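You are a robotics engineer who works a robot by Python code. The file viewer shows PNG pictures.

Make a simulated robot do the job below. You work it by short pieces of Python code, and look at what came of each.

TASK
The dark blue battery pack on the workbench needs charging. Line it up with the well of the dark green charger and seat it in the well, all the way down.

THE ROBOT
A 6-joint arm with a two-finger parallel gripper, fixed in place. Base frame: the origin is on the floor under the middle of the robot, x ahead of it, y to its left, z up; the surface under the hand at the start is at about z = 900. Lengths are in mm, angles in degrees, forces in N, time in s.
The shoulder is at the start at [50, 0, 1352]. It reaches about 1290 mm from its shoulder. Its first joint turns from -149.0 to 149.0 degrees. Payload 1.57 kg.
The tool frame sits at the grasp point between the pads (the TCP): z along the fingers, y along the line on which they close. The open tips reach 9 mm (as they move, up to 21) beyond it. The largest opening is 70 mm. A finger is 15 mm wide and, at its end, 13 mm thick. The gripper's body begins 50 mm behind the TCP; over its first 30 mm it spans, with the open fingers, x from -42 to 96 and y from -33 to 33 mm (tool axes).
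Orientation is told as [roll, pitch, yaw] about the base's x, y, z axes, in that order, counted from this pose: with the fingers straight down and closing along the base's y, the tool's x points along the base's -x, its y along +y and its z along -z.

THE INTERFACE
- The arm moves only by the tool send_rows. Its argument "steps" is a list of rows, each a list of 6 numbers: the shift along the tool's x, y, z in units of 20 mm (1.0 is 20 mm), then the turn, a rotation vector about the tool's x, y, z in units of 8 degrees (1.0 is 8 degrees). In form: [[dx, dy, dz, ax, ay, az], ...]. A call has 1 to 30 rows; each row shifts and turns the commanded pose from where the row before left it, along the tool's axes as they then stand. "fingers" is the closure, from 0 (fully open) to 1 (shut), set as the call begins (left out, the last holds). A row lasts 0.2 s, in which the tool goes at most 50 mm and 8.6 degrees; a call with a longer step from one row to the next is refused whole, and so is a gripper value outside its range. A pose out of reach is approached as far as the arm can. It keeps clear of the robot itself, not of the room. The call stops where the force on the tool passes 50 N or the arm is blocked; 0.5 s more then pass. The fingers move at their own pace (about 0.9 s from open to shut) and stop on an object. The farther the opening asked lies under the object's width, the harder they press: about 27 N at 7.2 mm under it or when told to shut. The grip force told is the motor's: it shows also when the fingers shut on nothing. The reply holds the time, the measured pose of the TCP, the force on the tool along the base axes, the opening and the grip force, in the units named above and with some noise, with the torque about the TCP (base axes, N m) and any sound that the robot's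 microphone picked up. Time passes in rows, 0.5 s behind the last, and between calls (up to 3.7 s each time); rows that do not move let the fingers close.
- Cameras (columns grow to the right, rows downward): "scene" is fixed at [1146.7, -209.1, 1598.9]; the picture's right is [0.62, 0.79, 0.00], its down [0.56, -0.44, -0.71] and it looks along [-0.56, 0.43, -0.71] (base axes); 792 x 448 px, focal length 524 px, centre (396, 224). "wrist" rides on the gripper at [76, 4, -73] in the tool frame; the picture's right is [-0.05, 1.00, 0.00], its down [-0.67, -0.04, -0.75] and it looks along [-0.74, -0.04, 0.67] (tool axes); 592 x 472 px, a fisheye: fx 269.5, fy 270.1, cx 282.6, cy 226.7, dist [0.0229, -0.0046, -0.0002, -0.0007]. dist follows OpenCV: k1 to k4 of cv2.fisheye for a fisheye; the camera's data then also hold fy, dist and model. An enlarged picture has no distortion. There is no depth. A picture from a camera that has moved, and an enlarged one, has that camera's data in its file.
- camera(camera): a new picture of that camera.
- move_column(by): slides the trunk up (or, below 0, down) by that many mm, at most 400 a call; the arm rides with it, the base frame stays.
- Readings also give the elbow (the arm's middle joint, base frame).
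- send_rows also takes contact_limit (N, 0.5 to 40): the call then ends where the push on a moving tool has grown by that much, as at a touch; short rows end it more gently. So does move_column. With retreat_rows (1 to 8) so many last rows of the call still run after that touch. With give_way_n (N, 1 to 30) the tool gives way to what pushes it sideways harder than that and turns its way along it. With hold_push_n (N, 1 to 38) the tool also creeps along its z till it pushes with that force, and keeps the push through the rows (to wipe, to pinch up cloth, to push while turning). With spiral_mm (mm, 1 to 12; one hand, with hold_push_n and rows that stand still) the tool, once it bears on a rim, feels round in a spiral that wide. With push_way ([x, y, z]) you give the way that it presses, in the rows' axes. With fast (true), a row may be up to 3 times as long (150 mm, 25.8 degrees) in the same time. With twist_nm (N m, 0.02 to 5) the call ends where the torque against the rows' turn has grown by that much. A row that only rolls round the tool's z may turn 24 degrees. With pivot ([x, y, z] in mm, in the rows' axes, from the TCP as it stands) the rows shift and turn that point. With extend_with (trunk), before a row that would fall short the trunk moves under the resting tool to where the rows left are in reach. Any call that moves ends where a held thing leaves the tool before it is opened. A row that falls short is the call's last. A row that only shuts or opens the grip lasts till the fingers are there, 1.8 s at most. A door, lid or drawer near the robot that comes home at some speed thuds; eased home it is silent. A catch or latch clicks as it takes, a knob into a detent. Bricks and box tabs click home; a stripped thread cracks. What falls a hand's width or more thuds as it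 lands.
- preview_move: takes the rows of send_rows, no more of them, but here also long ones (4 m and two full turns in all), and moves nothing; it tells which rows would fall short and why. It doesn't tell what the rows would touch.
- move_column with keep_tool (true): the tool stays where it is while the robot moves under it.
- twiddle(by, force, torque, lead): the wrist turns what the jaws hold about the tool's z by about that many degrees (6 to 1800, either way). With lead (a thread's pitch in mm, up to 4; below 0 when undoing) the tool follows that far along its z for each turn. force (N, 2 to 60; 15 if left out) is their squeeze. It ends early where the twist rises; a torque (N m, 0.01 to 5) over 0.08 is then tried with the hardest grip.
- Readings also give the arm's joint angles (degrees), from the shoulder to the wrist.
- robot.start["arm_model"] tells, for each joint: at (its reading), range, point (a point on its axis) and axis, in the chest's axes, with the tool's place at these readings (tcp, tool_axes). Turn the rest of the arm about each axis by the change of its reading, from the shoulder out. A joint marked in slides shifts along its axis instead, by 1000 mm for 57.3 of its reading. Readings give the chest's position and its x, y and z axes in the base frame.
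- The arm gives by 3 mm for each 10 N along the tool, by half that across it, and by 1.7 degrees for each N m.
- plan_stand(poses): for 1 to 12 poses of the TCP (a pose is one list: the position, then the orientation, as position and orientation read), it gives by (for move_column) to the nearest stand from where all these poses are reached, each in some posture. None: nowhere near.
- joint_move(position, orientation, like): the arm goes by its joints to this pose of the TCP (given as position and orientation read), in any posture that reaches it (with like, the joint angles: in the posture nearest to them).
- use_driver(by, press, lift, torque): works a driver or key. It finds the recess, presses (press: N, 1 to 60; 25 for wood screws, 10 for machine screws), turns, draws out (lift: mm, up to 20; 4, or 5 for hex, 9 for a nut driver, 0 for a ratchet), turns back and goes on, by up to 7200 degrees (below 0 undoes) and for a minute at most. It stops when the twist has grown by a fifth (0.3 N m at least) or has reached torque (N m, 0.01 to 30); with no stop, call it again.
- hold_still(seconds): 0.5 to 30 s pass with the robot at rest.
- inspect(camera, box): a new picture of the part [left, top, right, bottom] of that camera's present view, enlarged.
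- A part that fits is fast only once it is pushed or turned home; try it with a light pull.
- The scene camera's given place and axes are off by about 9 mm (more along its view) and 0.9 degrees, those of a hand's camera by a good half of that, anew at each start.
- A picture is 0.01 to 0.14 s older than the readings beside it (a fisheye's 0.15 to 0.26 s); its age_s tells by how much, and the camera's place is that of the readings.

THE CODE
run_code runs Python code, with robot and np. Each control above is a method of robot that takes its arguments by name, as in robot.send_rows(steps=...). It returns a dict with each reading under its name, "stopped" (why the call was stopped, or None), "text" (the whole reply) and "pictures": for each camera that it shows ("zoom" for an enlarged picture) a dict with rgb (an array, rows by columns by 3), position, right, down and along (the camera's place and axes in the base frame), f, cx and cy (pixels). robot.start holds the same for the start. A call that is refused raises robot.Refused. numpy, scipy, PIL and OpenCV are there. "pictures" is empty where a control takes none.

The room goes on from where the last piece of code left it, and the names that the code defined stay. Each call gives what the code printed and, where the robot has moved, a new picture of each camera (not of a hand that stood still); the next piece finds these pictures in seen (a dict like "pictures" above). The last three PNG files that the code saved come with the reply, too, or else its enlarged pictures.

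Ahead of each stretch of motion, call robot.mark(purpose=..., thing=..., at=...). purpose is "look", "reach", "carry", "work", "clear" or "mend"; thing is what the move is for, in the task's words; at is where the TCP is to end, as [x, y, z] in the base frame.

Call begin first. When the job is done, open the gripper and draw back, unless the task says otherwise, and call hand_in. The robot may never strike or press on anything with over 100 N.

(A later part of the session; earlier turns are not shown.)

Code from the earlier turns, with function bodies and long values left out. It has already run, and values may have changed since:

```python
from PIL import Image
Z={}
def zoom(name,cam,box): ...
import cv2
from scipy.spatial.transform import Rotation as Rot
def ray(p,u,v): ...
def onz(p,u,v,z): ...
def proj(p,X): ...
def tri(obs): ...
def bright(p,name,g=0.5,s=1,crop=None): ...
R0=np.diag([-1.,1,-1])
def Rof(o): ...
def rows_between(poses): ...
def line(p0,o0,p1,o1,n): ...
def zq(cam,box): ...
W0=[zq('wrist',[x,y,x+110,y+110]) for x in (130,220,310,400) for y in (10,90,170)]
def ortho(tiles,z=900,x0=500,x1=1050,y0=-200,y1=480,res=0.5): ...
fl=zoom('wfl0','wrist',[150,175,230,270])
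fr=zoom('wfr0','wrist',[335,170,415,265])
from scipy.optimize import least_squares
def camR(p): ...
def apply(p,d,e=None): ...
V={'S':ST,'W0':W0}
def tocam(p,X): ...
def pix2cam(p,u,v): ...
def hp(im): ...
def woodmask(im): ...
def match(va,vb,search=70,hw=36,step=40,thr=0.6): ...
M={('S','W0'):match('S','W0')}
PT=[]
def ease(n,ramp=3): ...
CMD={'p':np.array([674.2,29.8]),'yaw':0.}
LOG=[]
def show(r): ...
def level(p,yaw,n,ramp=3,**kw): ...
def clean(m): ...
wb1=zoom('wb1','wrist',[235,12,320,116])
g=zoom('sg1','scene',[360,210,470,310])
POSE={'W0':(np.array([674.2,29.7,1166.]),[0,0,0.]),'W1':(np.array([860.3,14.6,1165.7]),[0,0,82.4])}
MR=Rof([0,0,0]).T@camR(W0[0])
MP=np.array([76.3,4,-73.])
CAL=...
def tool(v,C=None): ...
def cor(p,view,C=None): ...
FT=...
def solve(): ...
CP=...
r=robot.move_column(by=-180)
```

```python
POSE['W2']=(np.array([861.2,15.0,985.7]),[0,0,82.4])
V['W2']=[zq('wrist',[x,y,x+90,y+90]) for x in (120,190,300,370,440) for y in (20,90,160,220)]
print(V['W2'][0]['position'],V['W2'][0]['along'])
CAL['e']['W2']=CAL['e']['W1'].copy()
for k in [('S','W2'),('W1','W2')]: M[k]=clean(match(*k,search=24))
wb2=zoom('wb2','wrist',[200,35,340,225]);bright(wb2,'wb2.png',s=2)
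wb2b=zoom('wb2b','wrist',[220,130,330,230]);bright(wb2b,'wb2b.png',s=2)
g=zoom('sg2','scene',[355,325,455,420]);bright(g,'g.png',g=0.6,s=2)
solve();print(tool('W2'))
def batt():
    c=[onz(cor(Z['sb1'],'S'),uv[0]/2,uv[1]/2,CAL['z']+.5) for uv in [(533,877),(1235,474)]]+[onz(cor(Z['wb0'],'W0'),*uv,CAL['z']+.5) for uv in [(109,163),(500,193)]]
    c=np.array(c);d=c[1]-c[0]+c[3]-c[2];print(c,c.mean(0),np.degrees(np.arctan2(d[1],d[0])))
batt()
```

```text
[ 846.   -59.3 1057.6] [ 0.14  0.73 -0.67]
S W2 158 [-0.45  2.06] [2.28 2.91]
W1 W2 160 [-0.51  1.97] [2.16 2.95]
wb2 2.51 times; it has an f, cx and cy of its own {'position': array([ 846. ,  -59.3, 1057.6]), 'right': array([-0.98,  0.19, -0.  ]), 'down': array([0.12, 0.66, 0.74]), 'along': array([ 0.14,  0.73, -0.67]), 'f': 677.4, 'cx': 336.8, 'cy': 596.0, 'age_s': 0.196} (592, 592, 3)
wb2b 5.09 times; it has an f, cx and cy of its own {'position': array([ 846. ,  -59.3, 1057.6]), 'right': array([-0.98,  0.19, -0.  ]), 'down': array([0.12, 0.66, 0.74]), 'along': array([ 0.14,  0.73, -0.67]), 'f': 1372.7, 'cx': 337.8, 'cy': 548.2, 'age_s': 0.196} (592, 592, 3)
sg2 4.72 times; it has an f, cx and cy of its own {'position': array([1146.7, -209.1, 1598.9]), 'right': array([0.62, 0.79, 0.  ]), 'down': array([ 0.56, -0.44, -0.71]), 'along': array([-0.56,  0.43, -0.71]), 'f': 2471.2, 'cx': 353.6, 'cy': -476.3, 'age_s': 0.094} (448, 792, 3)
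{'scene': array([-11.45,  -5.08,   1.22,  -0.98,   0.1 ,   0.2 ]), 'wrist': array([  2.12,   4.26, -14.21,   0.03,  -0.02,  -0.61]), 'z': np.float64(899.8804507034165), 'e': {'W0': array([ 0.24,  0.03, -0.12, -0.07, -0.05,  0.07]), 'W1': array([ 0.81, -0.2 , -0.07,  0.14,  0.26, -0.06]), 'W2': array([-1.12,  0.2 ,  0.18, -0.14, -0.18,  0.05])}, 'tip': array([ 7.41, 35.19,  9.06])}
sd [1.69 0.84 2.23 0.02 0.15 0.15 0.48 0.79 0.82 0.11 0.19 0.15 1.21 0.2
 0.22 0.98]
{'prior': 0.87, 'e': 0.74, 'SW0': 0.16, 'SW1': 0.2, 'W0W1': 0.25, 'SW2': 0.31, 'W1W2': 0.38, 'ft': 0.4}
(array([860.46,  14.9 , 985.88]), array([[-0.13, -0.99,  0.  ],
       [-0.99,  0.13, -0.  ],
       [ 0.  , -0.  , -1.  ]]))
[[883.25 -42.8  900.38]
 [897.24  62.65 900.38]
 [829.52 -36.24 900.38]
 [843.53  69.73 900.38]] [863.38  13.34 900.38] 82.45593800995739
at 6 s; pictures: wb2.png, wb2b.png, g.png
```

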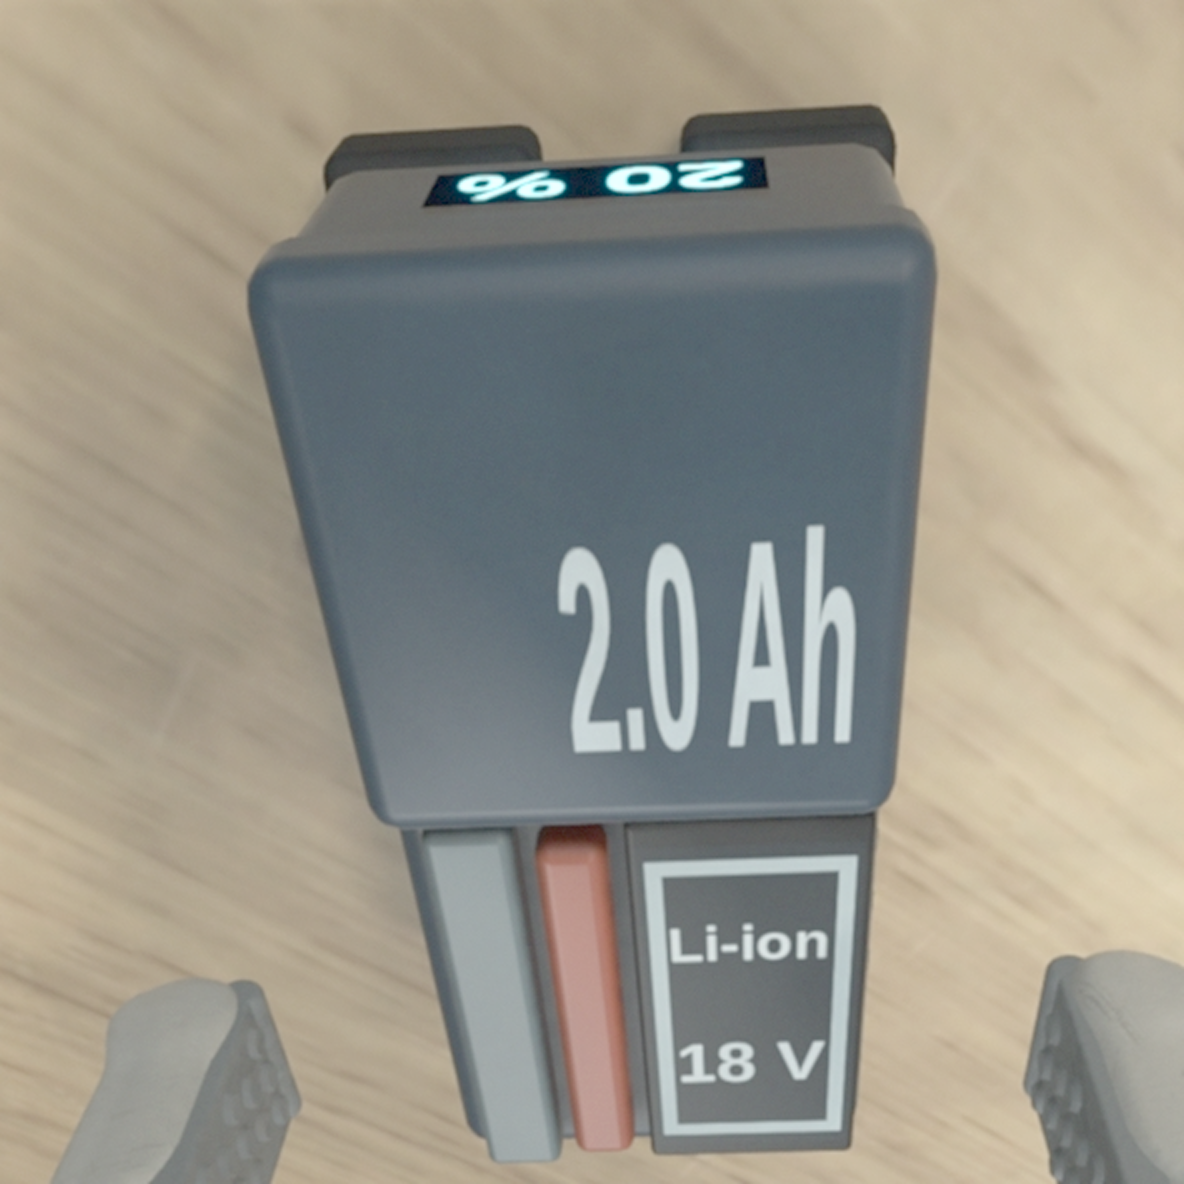

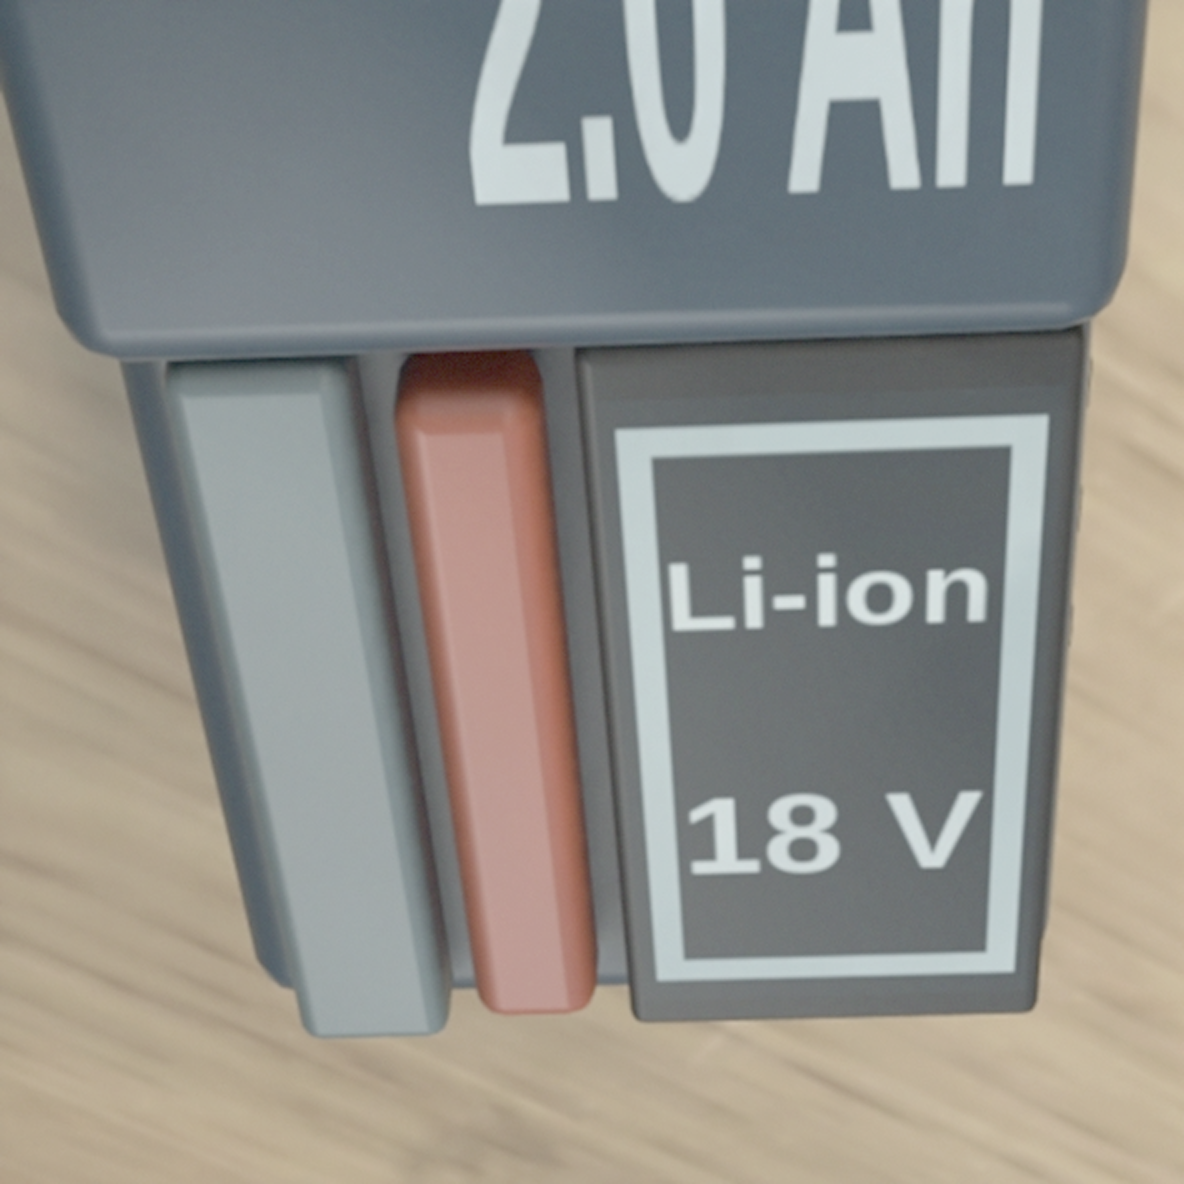

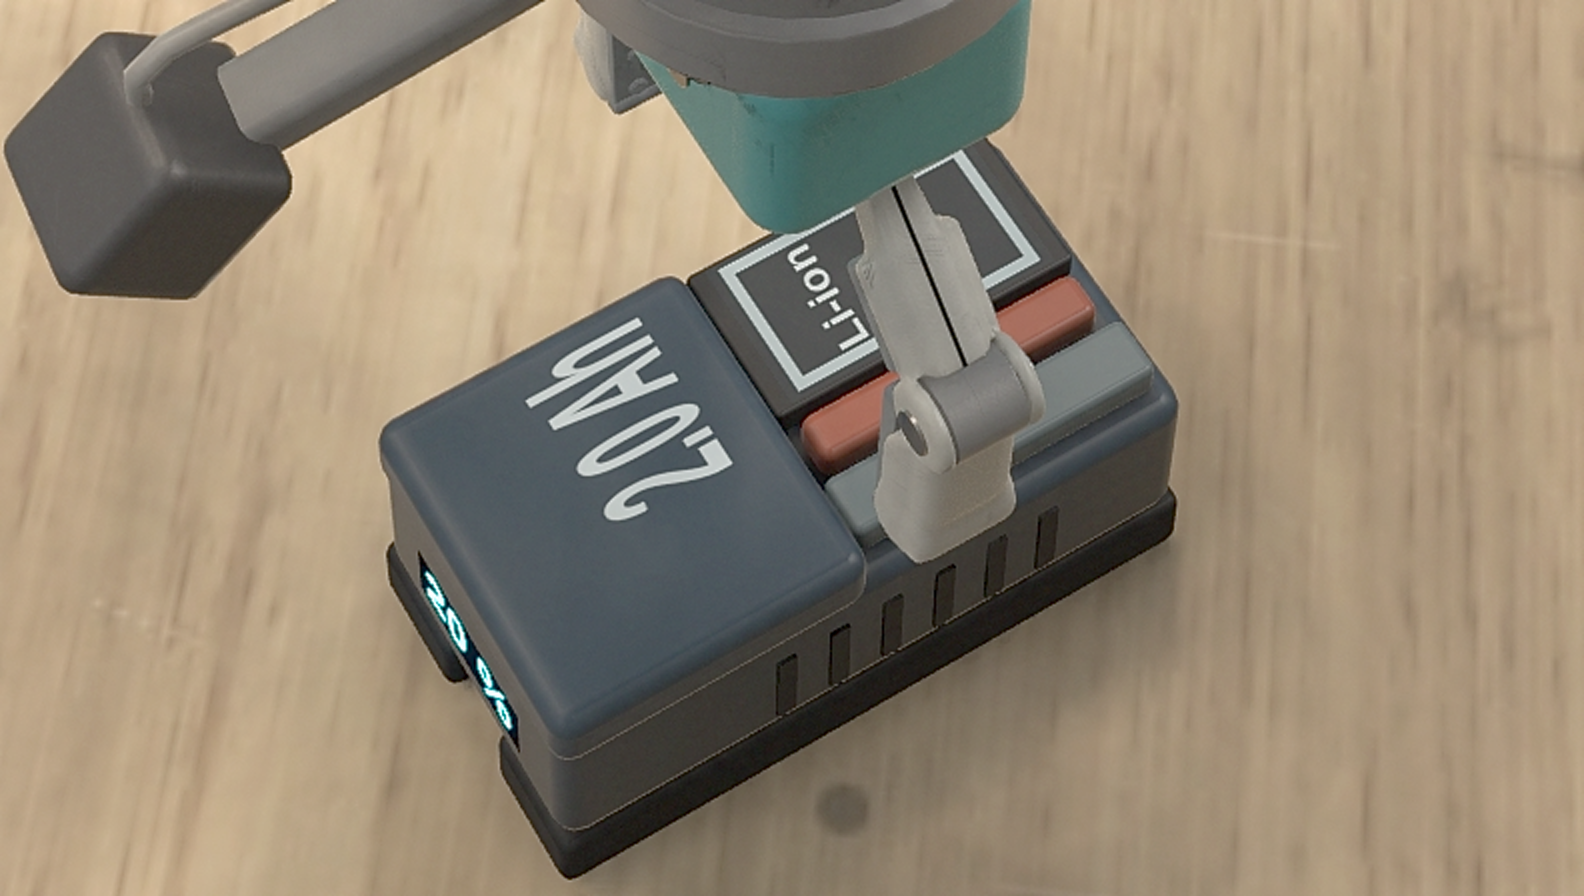

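```python
def sub(p,uv,w=5):
    g=cv2.cvtColor(p['rgb'],cv2.COLOR_RGB2GRAY).astype(np.float32)
    c=cv2.cornerSubPix(g,np.array([[uv]],np.float32),(w,w),(1,1),(3,50,1e-3))[0,0]
    return tuple(map(float,c)) if np.linalg.norm(c-np.array(uv))<2 else uv
def h(u,v,s=2): return ((u+.5)/s-.5,(v+.5)/s-.5)
sb1=Z['sb1']
BF={'L1':[('S',sb1,(986,24)),('W1',wb1,(795,1088)),('W2',wb2b,(1014,972))],
    'L2':[('S',sb1,(1081,158)),('W1',wb1,(636,1095)),('W2',wb2b,(657,981))],
    'L3':[('S',sb1,(801,311)),('W1',wb1,(619,767)),('W2',wb2b,(614,429))],
    'L4':[('S',sb1,(707,171)),('W1',wb1,(797,756)),('W2',wb2b,(1049,414))],
    'two':[('S',sb1,(722,396)),('W1',wb1,(567,641)),('W2',wb2b,(475,206))],
    'hfoot':[('S',sb1,(611,226)),('W1',wb1,(784,628)),('W2',wb2b,(1033,183))],
    'htop':[('S',sb1,(484,321)),('W1',wb1,(757,418)),('W2',wb2,(824,525))],
    'd1':[('S',sb1,(359,495)),('W2',wb2,(769,187))],
    'd2':[('S',sb1,(474,686)),('W2',wb2,(423,208))]}
BF={k:[(v,p,sub(p,h(*uv),3)) for v,p,uv in o] for k,o in BF.items()}
CF={i:[('S',Z['sc1'],sub(Z['sc1'],h(*s),4)),('W0',Z['wc1'],sub(Z['wc1'],h(*w),4))] for i,(n,s,w) in enumerate(CP[:6])}
PT=list(BF.values())+list(CF.values())
FT.append(('S',Z['sg2'],(617/2,112/2),'W2',1,1))
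for k in [('S','W2'),('W1','W2')]: M[k]=clean(match(*k,search=10))
solve();print(tool('W2'));batt()
for k,o in list(BF.items())+list(CF.items()):
    X,e=tri([(cor(p,v),*uv) for v,p,uv in o]);print(k,X,np.array(e))
print(LOG[-1]['text'])
```

```text
S W2 153 [0.01 0.01] [0.42 0.39]
W1 W2 157 [-0.01 -0.  ] [0.42 0.4 ]
{'scene': array([-11.38,  -5.08,   0.99,  -0.98,   0.09,   0.19]), 'wrist': array([  2.05,   4.22, -14.27,   0.04,  -0.  ,  -0.62]), 'z': np.float64(899.7730993658348), 'e': {'W0': array([ 0.22, -0.01, -0.11, -0.07, -0.05,  0.07]), 'W1': array([ 0.8 , -0.17, -0.06,  0.14,  0.25, -0.06]), 'W2': array([-1.06,  0.21,  0.15, -0.15, -0.18,  0.05])}, 'tip': array([ 7.36, 35.23,  9.06])}
sd [1.69 0.84 2.23 0.02 0.15 0.15 0.47 0.79 0.82 0.11 0.19 0.15 1.21 0.19
 0.22 0.98]
{'prior': 0.87, 'e': 0.72, 'SW0': 0.16, 'SW1': 0.2, 'W0W1': 0.25, 'SW2': 0.22, 'W1W2': 0.31, 'ft': 0.48, 'pt': 0.2}
(array([860.5 ,  14.89, 985.86]), array([[-0.13, -0.99,  0.  ],
       [-0.99,  0.13, -0.  ],
       [ 0.  , -0.  , -1.  ]]))
[[883.29 -42.84 900.27]
 [897.26  62.65 900.27]
 [829.55 -36.3  900.27]
 [843.53  69.71 900.27]] [863.4   13.31 900.27] 82.4722380375051
L1 [845.35  61.19 946.38] [0.14 0.18 0.14]
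L2 [868.17  57.77 946.9 ] [0.01 0.03 0.04]
L3 [862.67  16.01 946.75] [0.05 0.06 0.08]
L4 [839.79  18.98 946.85] [0.05 0.03 0.06]
two [866.5    0.61 948.97] [0.03 0.04 0.03]
hfoot [839.57   4.13 948.99] [0.02 0.   0.02]
htop [840.09 -16.85 948.92] [0.03 0.01 0.03]
d1 [841.53 -38.05 931.1 ] [0.05 0.05]
d2 [870.96 -41.92 931.73] [0.1 0.1]
0 [684.82 307.37 930.14] [0.06 0.06]
1 [704.28 327.18 929.79] [0.06 0.06]
2 [753.42 278.05 929.73] [0.07 0.07]
3 [733.89 258.2  930.14] [0.1 0.1]
4 [754.51 384.16 930.32] [0.1 0.1]
5 [768.6  370.18 930.03] [0.12 0.12]
t: 5.7
position: [861.2, 14.9, 985.6]
orientation: [-0.1, 0.2, 82.3]
wrist_force: [0.2, -0.2, -0.2]
moment: [-0.01, 0.02, 0.0]
opening: 69.6
gripper_force: 0.0
joint angles: [-1.2, 0.0, 9.5, 9.5, -0.2, -89.9, -81.2]
elbow: [760.5, 14.6, 1172.1]
trunk travel left (down, up): [-667.0, 303.0]
chest position: [1.5, 0.8, 1171.6]
chest axes: [[1.0, -0.0002, -0.0001], [0.0002, 1.0, 0.0], [0.0001, 0.0, 1.0]]
at 6 s; pictures: none, as the robot has not moved
```

```python
robot.mark(purpose='reach',thing='dark blue battery pack',at=[863.5,13.5,938])
level(CMD['p']+[2.8,-1.5],82.5,1)
r=robot.move_column(by=-48,contact_limit=8);show(r)
if not r['stopped']:
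    r=robot.send_rows(steps=[[0]*6],fingers=1);show(r)
```

```text
{'t': 6.1, 'position': [863.2, 14.5, 986.0], 'orientation': [-0.1, 0.3, 82.3], 'wrist_force': [-0.5, -0.8, 0.4], 'moment': [-0.01, 0.01, 0.0], 'opening': 69.6, 'gripper_force': 0.0, 'joint angles': [-1.0, 0.0, 9.6, 9.6, -0.2, -89.9, -81.3], 'chest position': [1.6, 0.8, 1171.6], 'stopped': None}
{'t': 9.6, 'position': [864.6, 14.3, 938.0], 'orientation': [-0.1, 0.3, 82.3], 'wrist_force': [-1.1, -0.1, -0.4], 'moment': [0.02, 0.02, -0.02], 'opening': 69.6, 'gripper_force': 0.0, 'joint angles': [-1.0, 0.0, 9.6, 9.6, -0.2, -89.9, -81.3], 'chest position': [-0.1, -0.0, 1124.6], 'stopped': None}
{'t': 10.9, 'position': [864.6, 14.3, 938.2], 'orientation': [-0.1, 0.3, 82.3], 'wrist_force': [0.0, -0.2, 2.6], 'moment': [-0.02, 0.04, 0.01], 'opening': 55.6, 'gripper_force': 26.7, 'joint angles': [-1.0, 0.0, 9.6, 9.6, -0.2, -89.9, -81.3], 'chest position': [-0.2, -0.0, 1124.7], 'stopped': None}
at 11 s; pictures: scene, wrist
```

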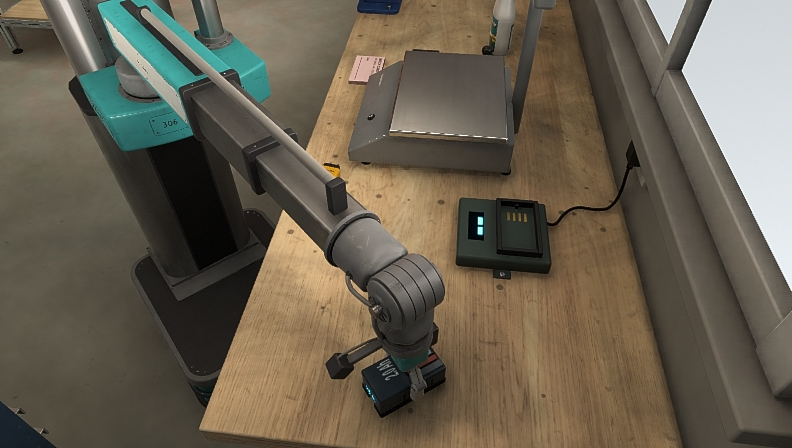

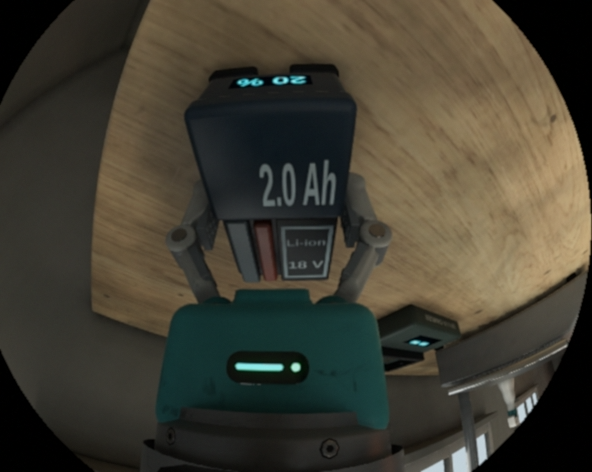

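```python
POSE['W3']=(np.array([864.3,14.3,938.1]),[0,0,82.4]);CAL['e']['W3']=CAL['e']['W2'].copy()
V['W3']=[zq('wrist',[x,y,x+90,y+90]) for x in (110,330,400,460) for y in (20,90,160,220)]
wb3a=zq('wrist',[200,40,350,130]);wb3b=zq('wrist',[230,150,360,290]);sg3=zq('scene',[355,338,455,420])
bright(wb3b,'wb3b.png',s=2);bright(sg3,'g.png',s=2)
# charger rectified at rim height, in its own frame
def rect(p,c,ang,z,L=80,W=50,res=0.1):
    a=np.radians(ang);u=np.array([np.cos(a),np.sin(a),0]);v=np.array([-np.sin(a),np.cos(a),0])
    X,Y=np.meshgrid(np.arange(-L,L,res),np.arange(W,-W,-res))
    P=np.r_[c,z]+X[...,None]*u+Y[...,None]*v
    uv=proj(p,P.reshape(-1,3)).reshape(X.shape+(2,)).astype(np.float32)
    return cv2.remap(p['rgb'],uv[...,0],uv[...,1],cv2.INTER_CUBIC)
def gam(im,g=.5,k=1.3): return (np.clip((im/255.)**g*k,0,1)*255).astype(np.uint8)
WC=np.array([770.5,344.2]);WA=-45.1
A=rect(cor(Z['sc1'],'S'),WC,WA,943.5,W=42);B=rect(cor(Z['wc1'],'W0'),WC,WA,943.5,W=42)
Image.fromarray(gam(np.vstack([A,B]))).save('well.png')
```

```text
at 11 s; pictures: wb3b.png, g.png, well.png
```

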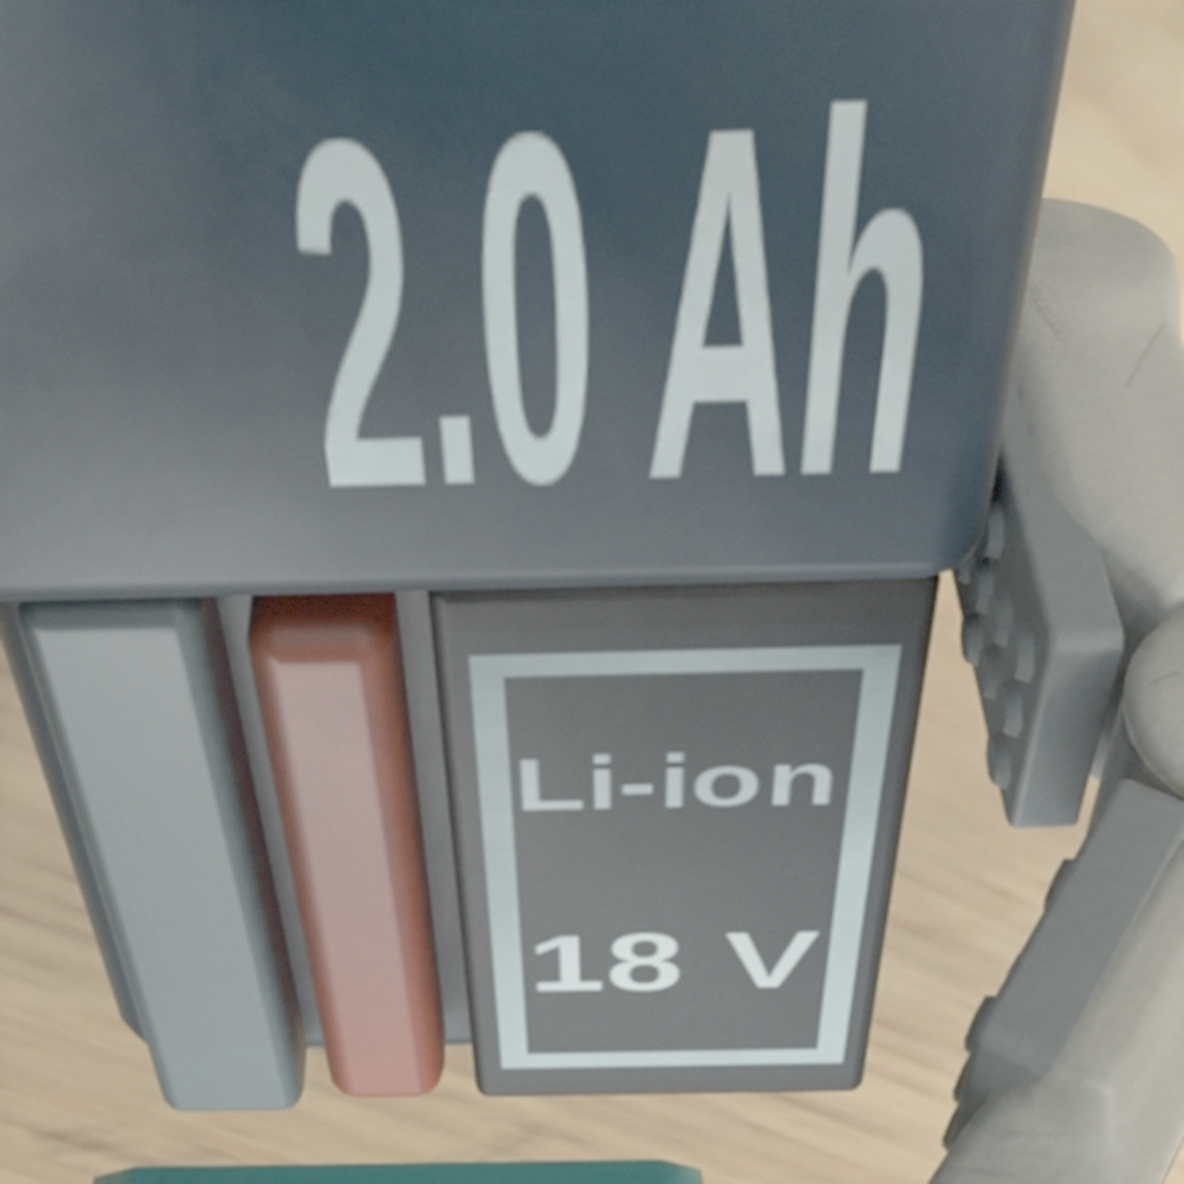

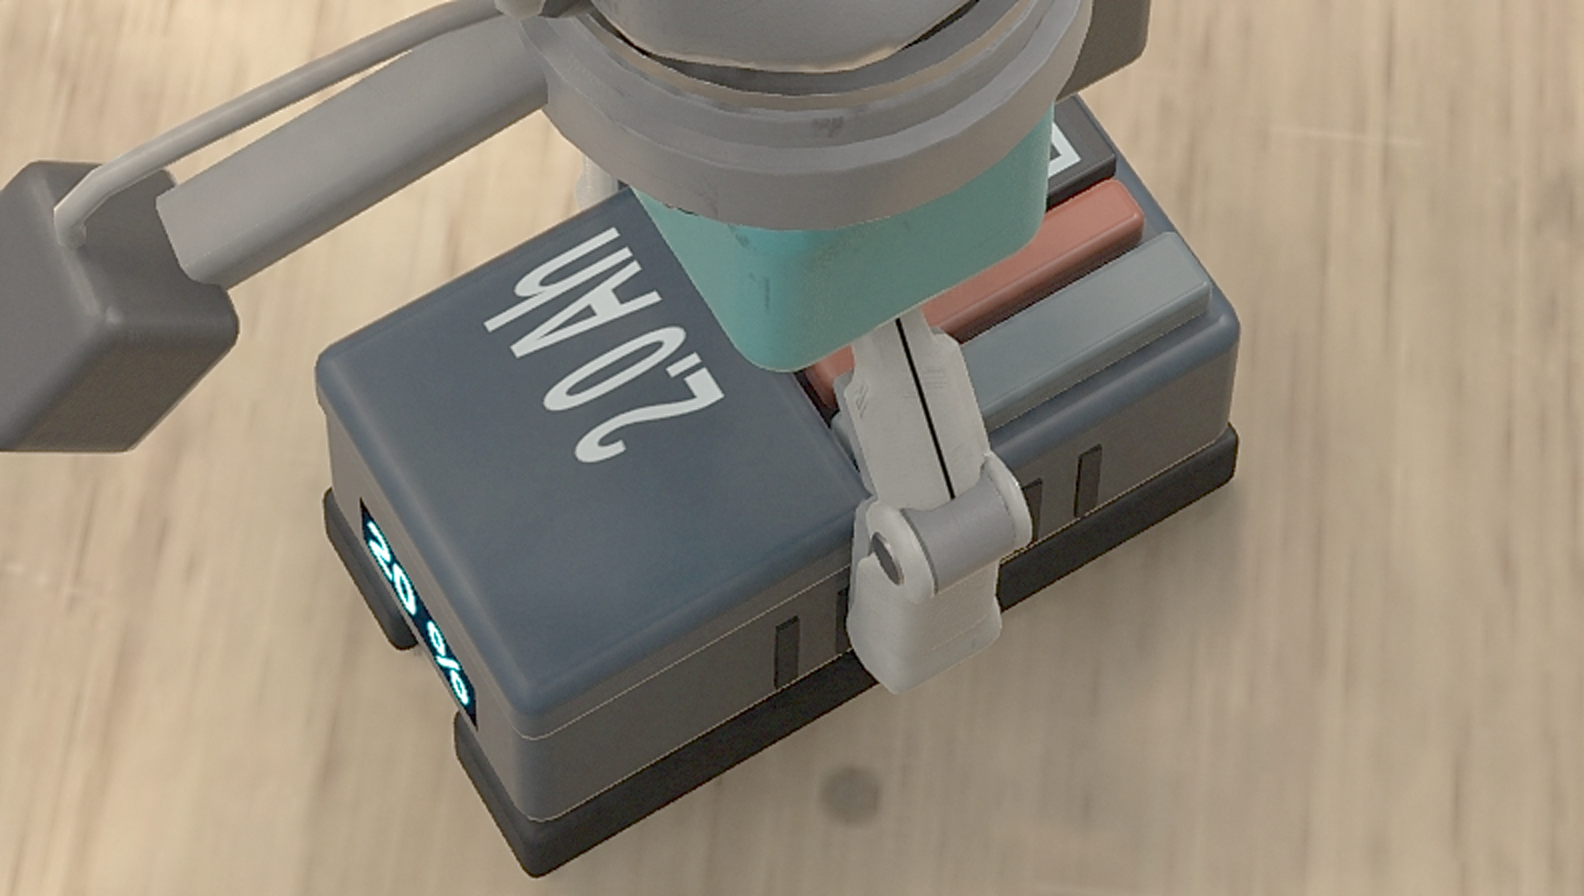

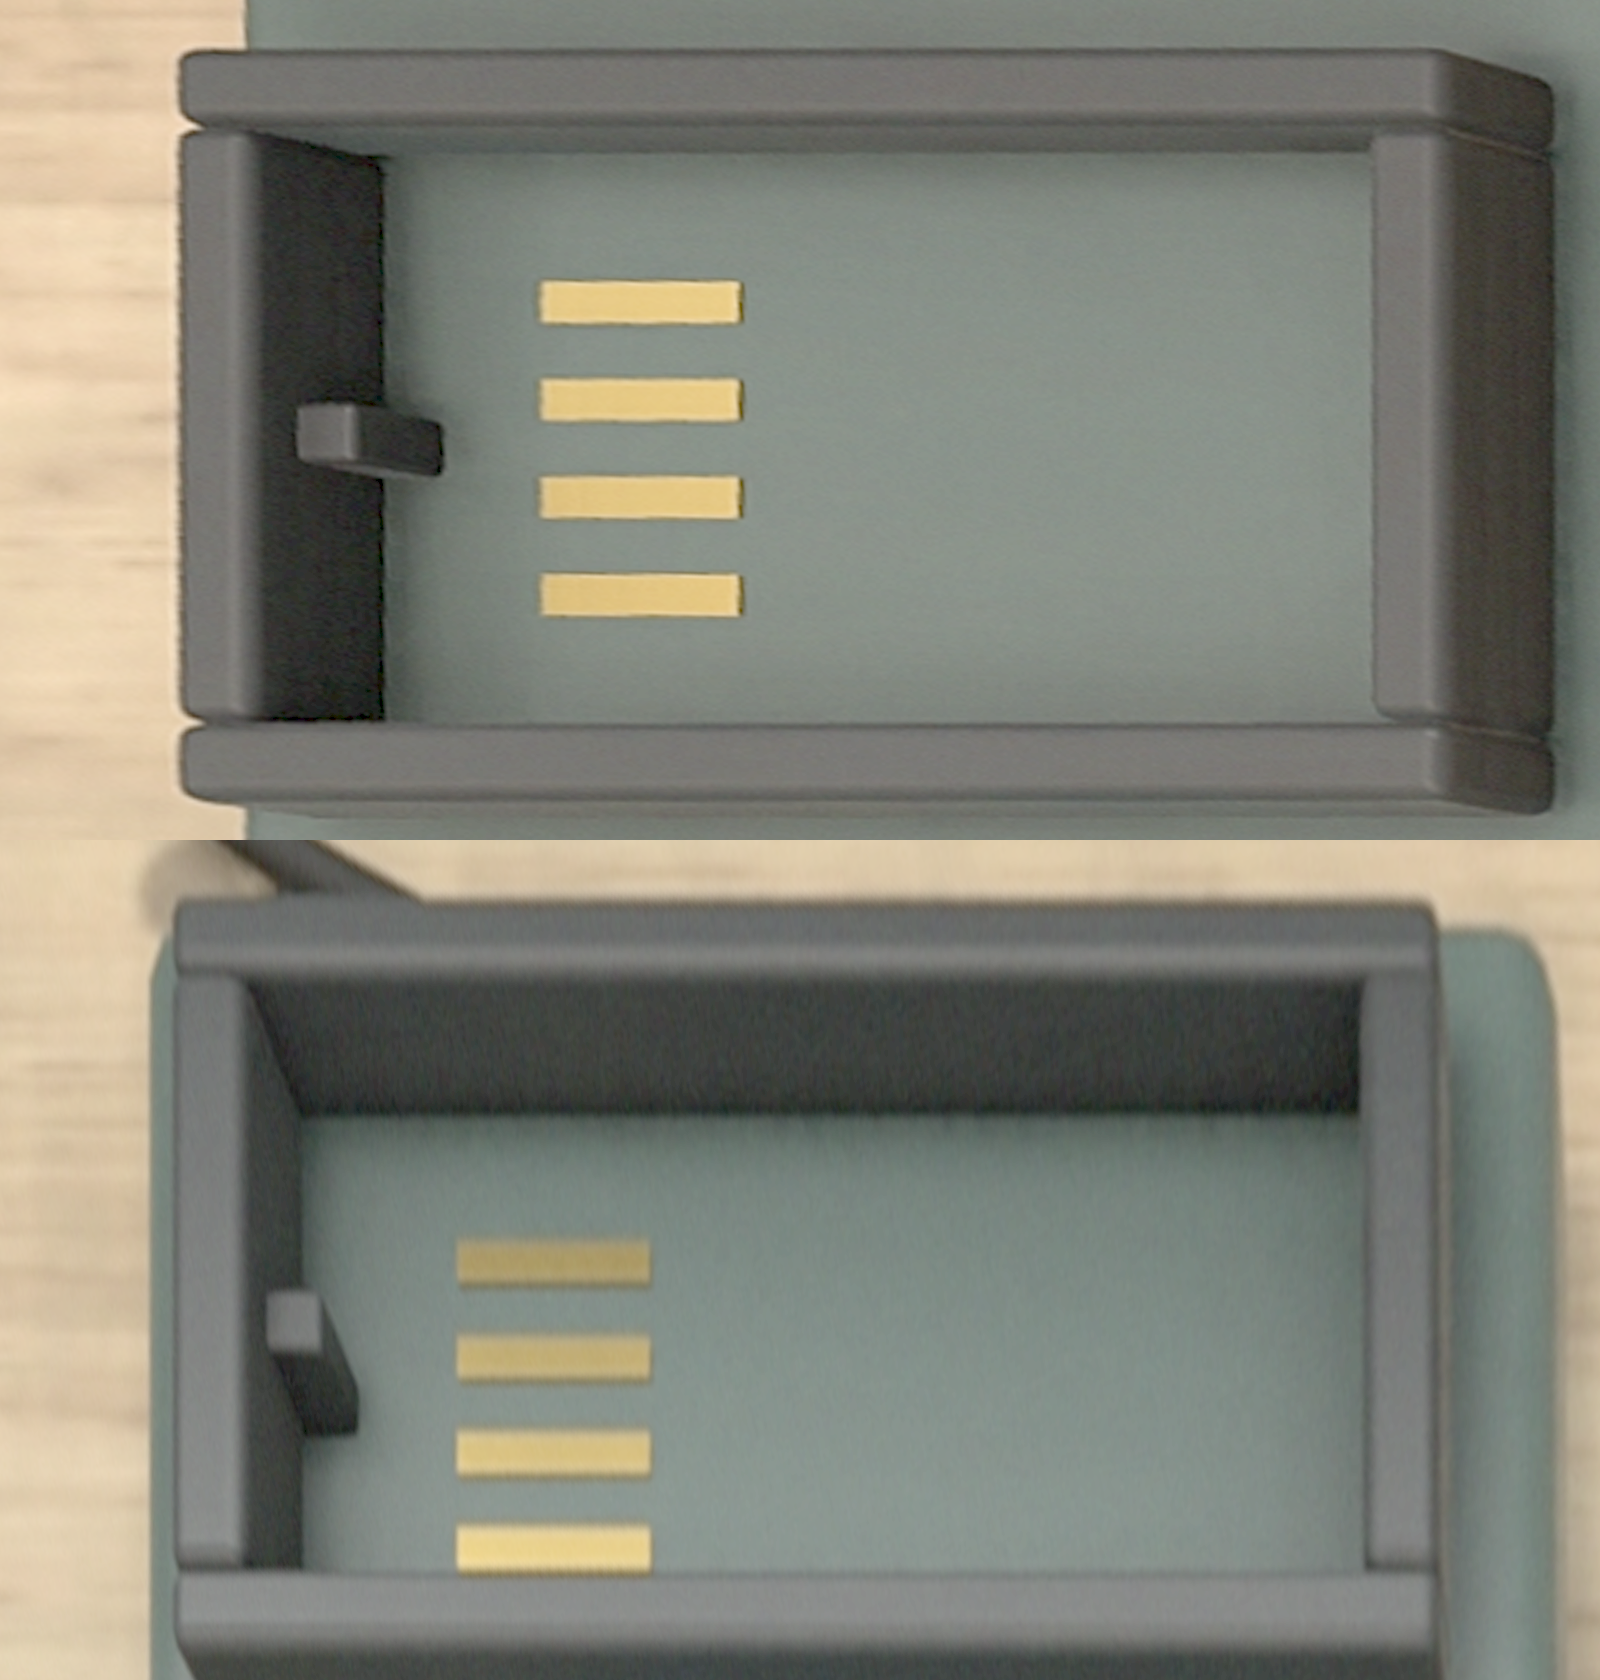

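```python
WC=np.array([770.8,343.1])
W3px={'L1':(843,1063),'L2':(502,1068),'L3':(469,656),'L4':(901,645),'two':(330,488),'hfoot':(898,471),'htop':(867,100)}
W3px={k:sub(wb3b,h(*uv),3) for k,uv in W3px.items()}
BP={k:tri([(cor(p,v),*uv) for v,p,uv in o])[0] for k,o in BF.items()}
BC=np.array([863.4,13.3,899.8]);BR=Rot.from_euler('z',82.47,degrees=True).as_matrix()
BL={k:BR.T@(X-BC) for k,X in BP.items()};print(BL)
def pnp(p,px,view):
    c=cor(p,view);t,R=tool(view)
    def f(x):
        Rb=R@R0@Rot.from_rotvec(x[3:],degrees=True).as_matrix();tb=t+R@R0@x[:3]
        return np.concatenate([proj(c,tb+Rb@BL[k])[0]-uv for k,uv in px.items()])
    s=least_squares(f,[0,0,-38,0,0,0.]);print('pack in hand',s.x,'rms',np.sqrt(np.mean(s.fun**2)));return s.x
H0=pnp(wb3b,W3px,'W3')
robot.mark(purpose='carry',thing='dark blue battery pack',at=[771,343,1002])
r=robot.move_column(by=64);show(r)
wb4b=zq('wrist',[230,150,360,290])
def track(pa,pb,px,hw=14,s=40):
    ga=cv2.cvtColor(pa['rgb'],cv2.COLOR_RGB2GRAY);gb=cv2.copyMakeBorder(cv2.cvtColor(pb['rgb'],cv2.COLOR_RGB2GRAY),s,s,s,s,cv2.BORDER_REPLICATE);o={}
    for k,(u,v) in px.items():
        i,j=int(round(u)),int(round(v))
        c=cv2.matchTemplate(gb[j-hw:j+hw+2*s,i-hw:i+hw+2*s],ga[j-hw:j+hw,i-hw:i+hw],cv2.TM_CCOEFF_NORMED)
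        yy,xx=np.mgrid[-s:s+1,-s:s+1]
        _,m,_,(a,b)=cv2.minMaxLoc(c-0.001*np.hypot(xx,yy));o[k]=sub(pb,(u+a-s,v+b-s),3)
    return o
W4px=track(wb3b,wb4b,W3px);print({k:np.array(W4px[k])-W3px[k] for k in W3px})
H1=pnp(wb4b,W4px,'W3')
```

```text
{'L1': array([45.12, 24.17, 46.58]), 'L2': array([44.71,  1.1 , 47.1 ]), 'L3': array([ 2.59,  1.08, 46.95]), 'L4': array([ 2.53, 24.15, 47.05]), 'two': array([-12.18,  -4.73,  49.17]), 'hfoot': array([-12.21,  22.42,  49.19]), 'htop': array([-32.94,  19.16,  49.12]), 'd1': array([-53.78,  14.95,  31.3 ]), 'd2': array([-53.76, -14.73,  31.93])}
pack in hand [  0.92   0.17 -39.33   0.4   -0.29   0.06] rms 0.421883657915224
{'t': 12.2, 'position': [864.9, 13.9, 1001.8], 'orientation': [-0.1, 0.3, 82.3], 'wrist_force': [1.1, 0.5, -4.4], 'moment': [0.02, 0.03, -0.02], 'opening': 55.6, 'gripper_force': 26.2, 'joint angles': [-1.0, 0.0, 9.6, 9.6, -0.2, -89.9, -81.3], 'chest position': [0.2, -0.8, 1189.1], 'stopped': None}
{'L1': array([ 0.07, -0.12]), 'L2': array([-0.08, -0.14]), 'L3': array([-0.16,  0.02]), 'L4': array([-0.  , -0.14]), 'two': array([ 0.  , -0.04]), 'hfoot': array([-0.04, -0.14]), 'htop': array([-0.02, -0.16])}
pack in hand [  0.88   0.15 -39.31   0.38  -0.27   0.06] rms 0.4450887626963958
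at 12 s; pictures: scene, wrist, 129_zoom.png
```

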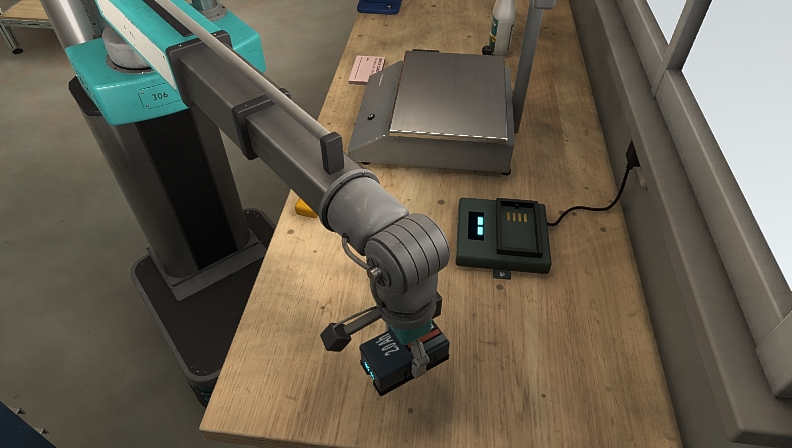

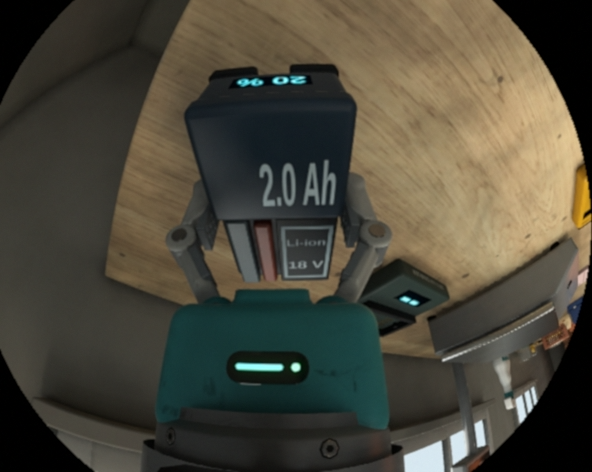

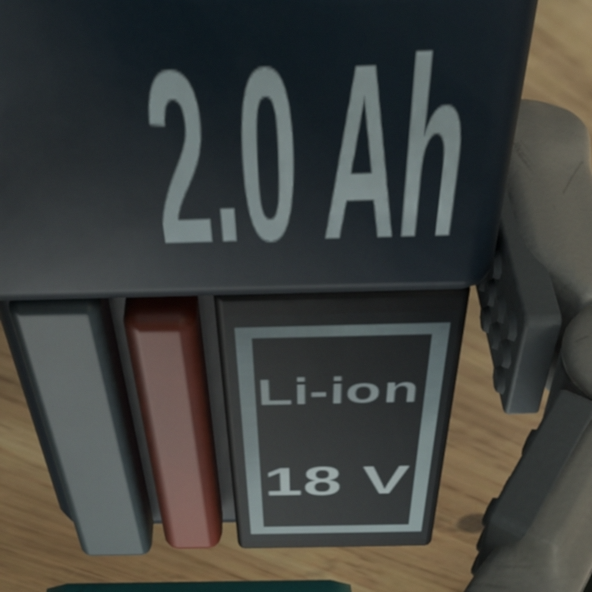

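```python
tgt=np.array([770.1,343.7])
poses=[(np.r_[CMD['p']+(tgt-CMD['p'])*s,0],Rof([0,0,CMD['yaw']+(-45.1-CMD['yaw'])*s])) for s in ease(19)]
pv=robot.preview_move(steps=rows_between(poses));print(pv['text'])
if 'every row' in pv['text']:
    robot.mark(purpose='carry',thing='dark blue battery pack',at=[770,344,1002])
    r=level(tgt,-45.1,19)
    sg5=zq('scene',[465,160,575,265]);wb5a=zq('wrist',[190,10,360,120]);wb5b=zq('wrist',[230,150,360,290])
    bright(sg5,'g.png',s=2);bright(wb5a,'w.png',s=2)
```

```text
every row is in reach
{'t': 14.0, 'position': [839.5, 102.8, 1001.5], 'orientation': [-0.1, 0.0, 48.1], 'wrist_force': [0.6, 1.2, 0.1], 'moment': [0.01, 0.0, 0.01], 'opening': 6.6, 'gripper_force': 2.5, 'joint angles': [-7.4, 0.0, 9.1, 9.1, -0.1, -90.0, -40.7], 'chest position': [0.4, 0.5, 1187.2], 'stopped': 'stopped in row 6: the held thing left the tool; the commanded pose is now the measured one'}
at 14 s; pictures: scene, wrist, g.png, w.png
```

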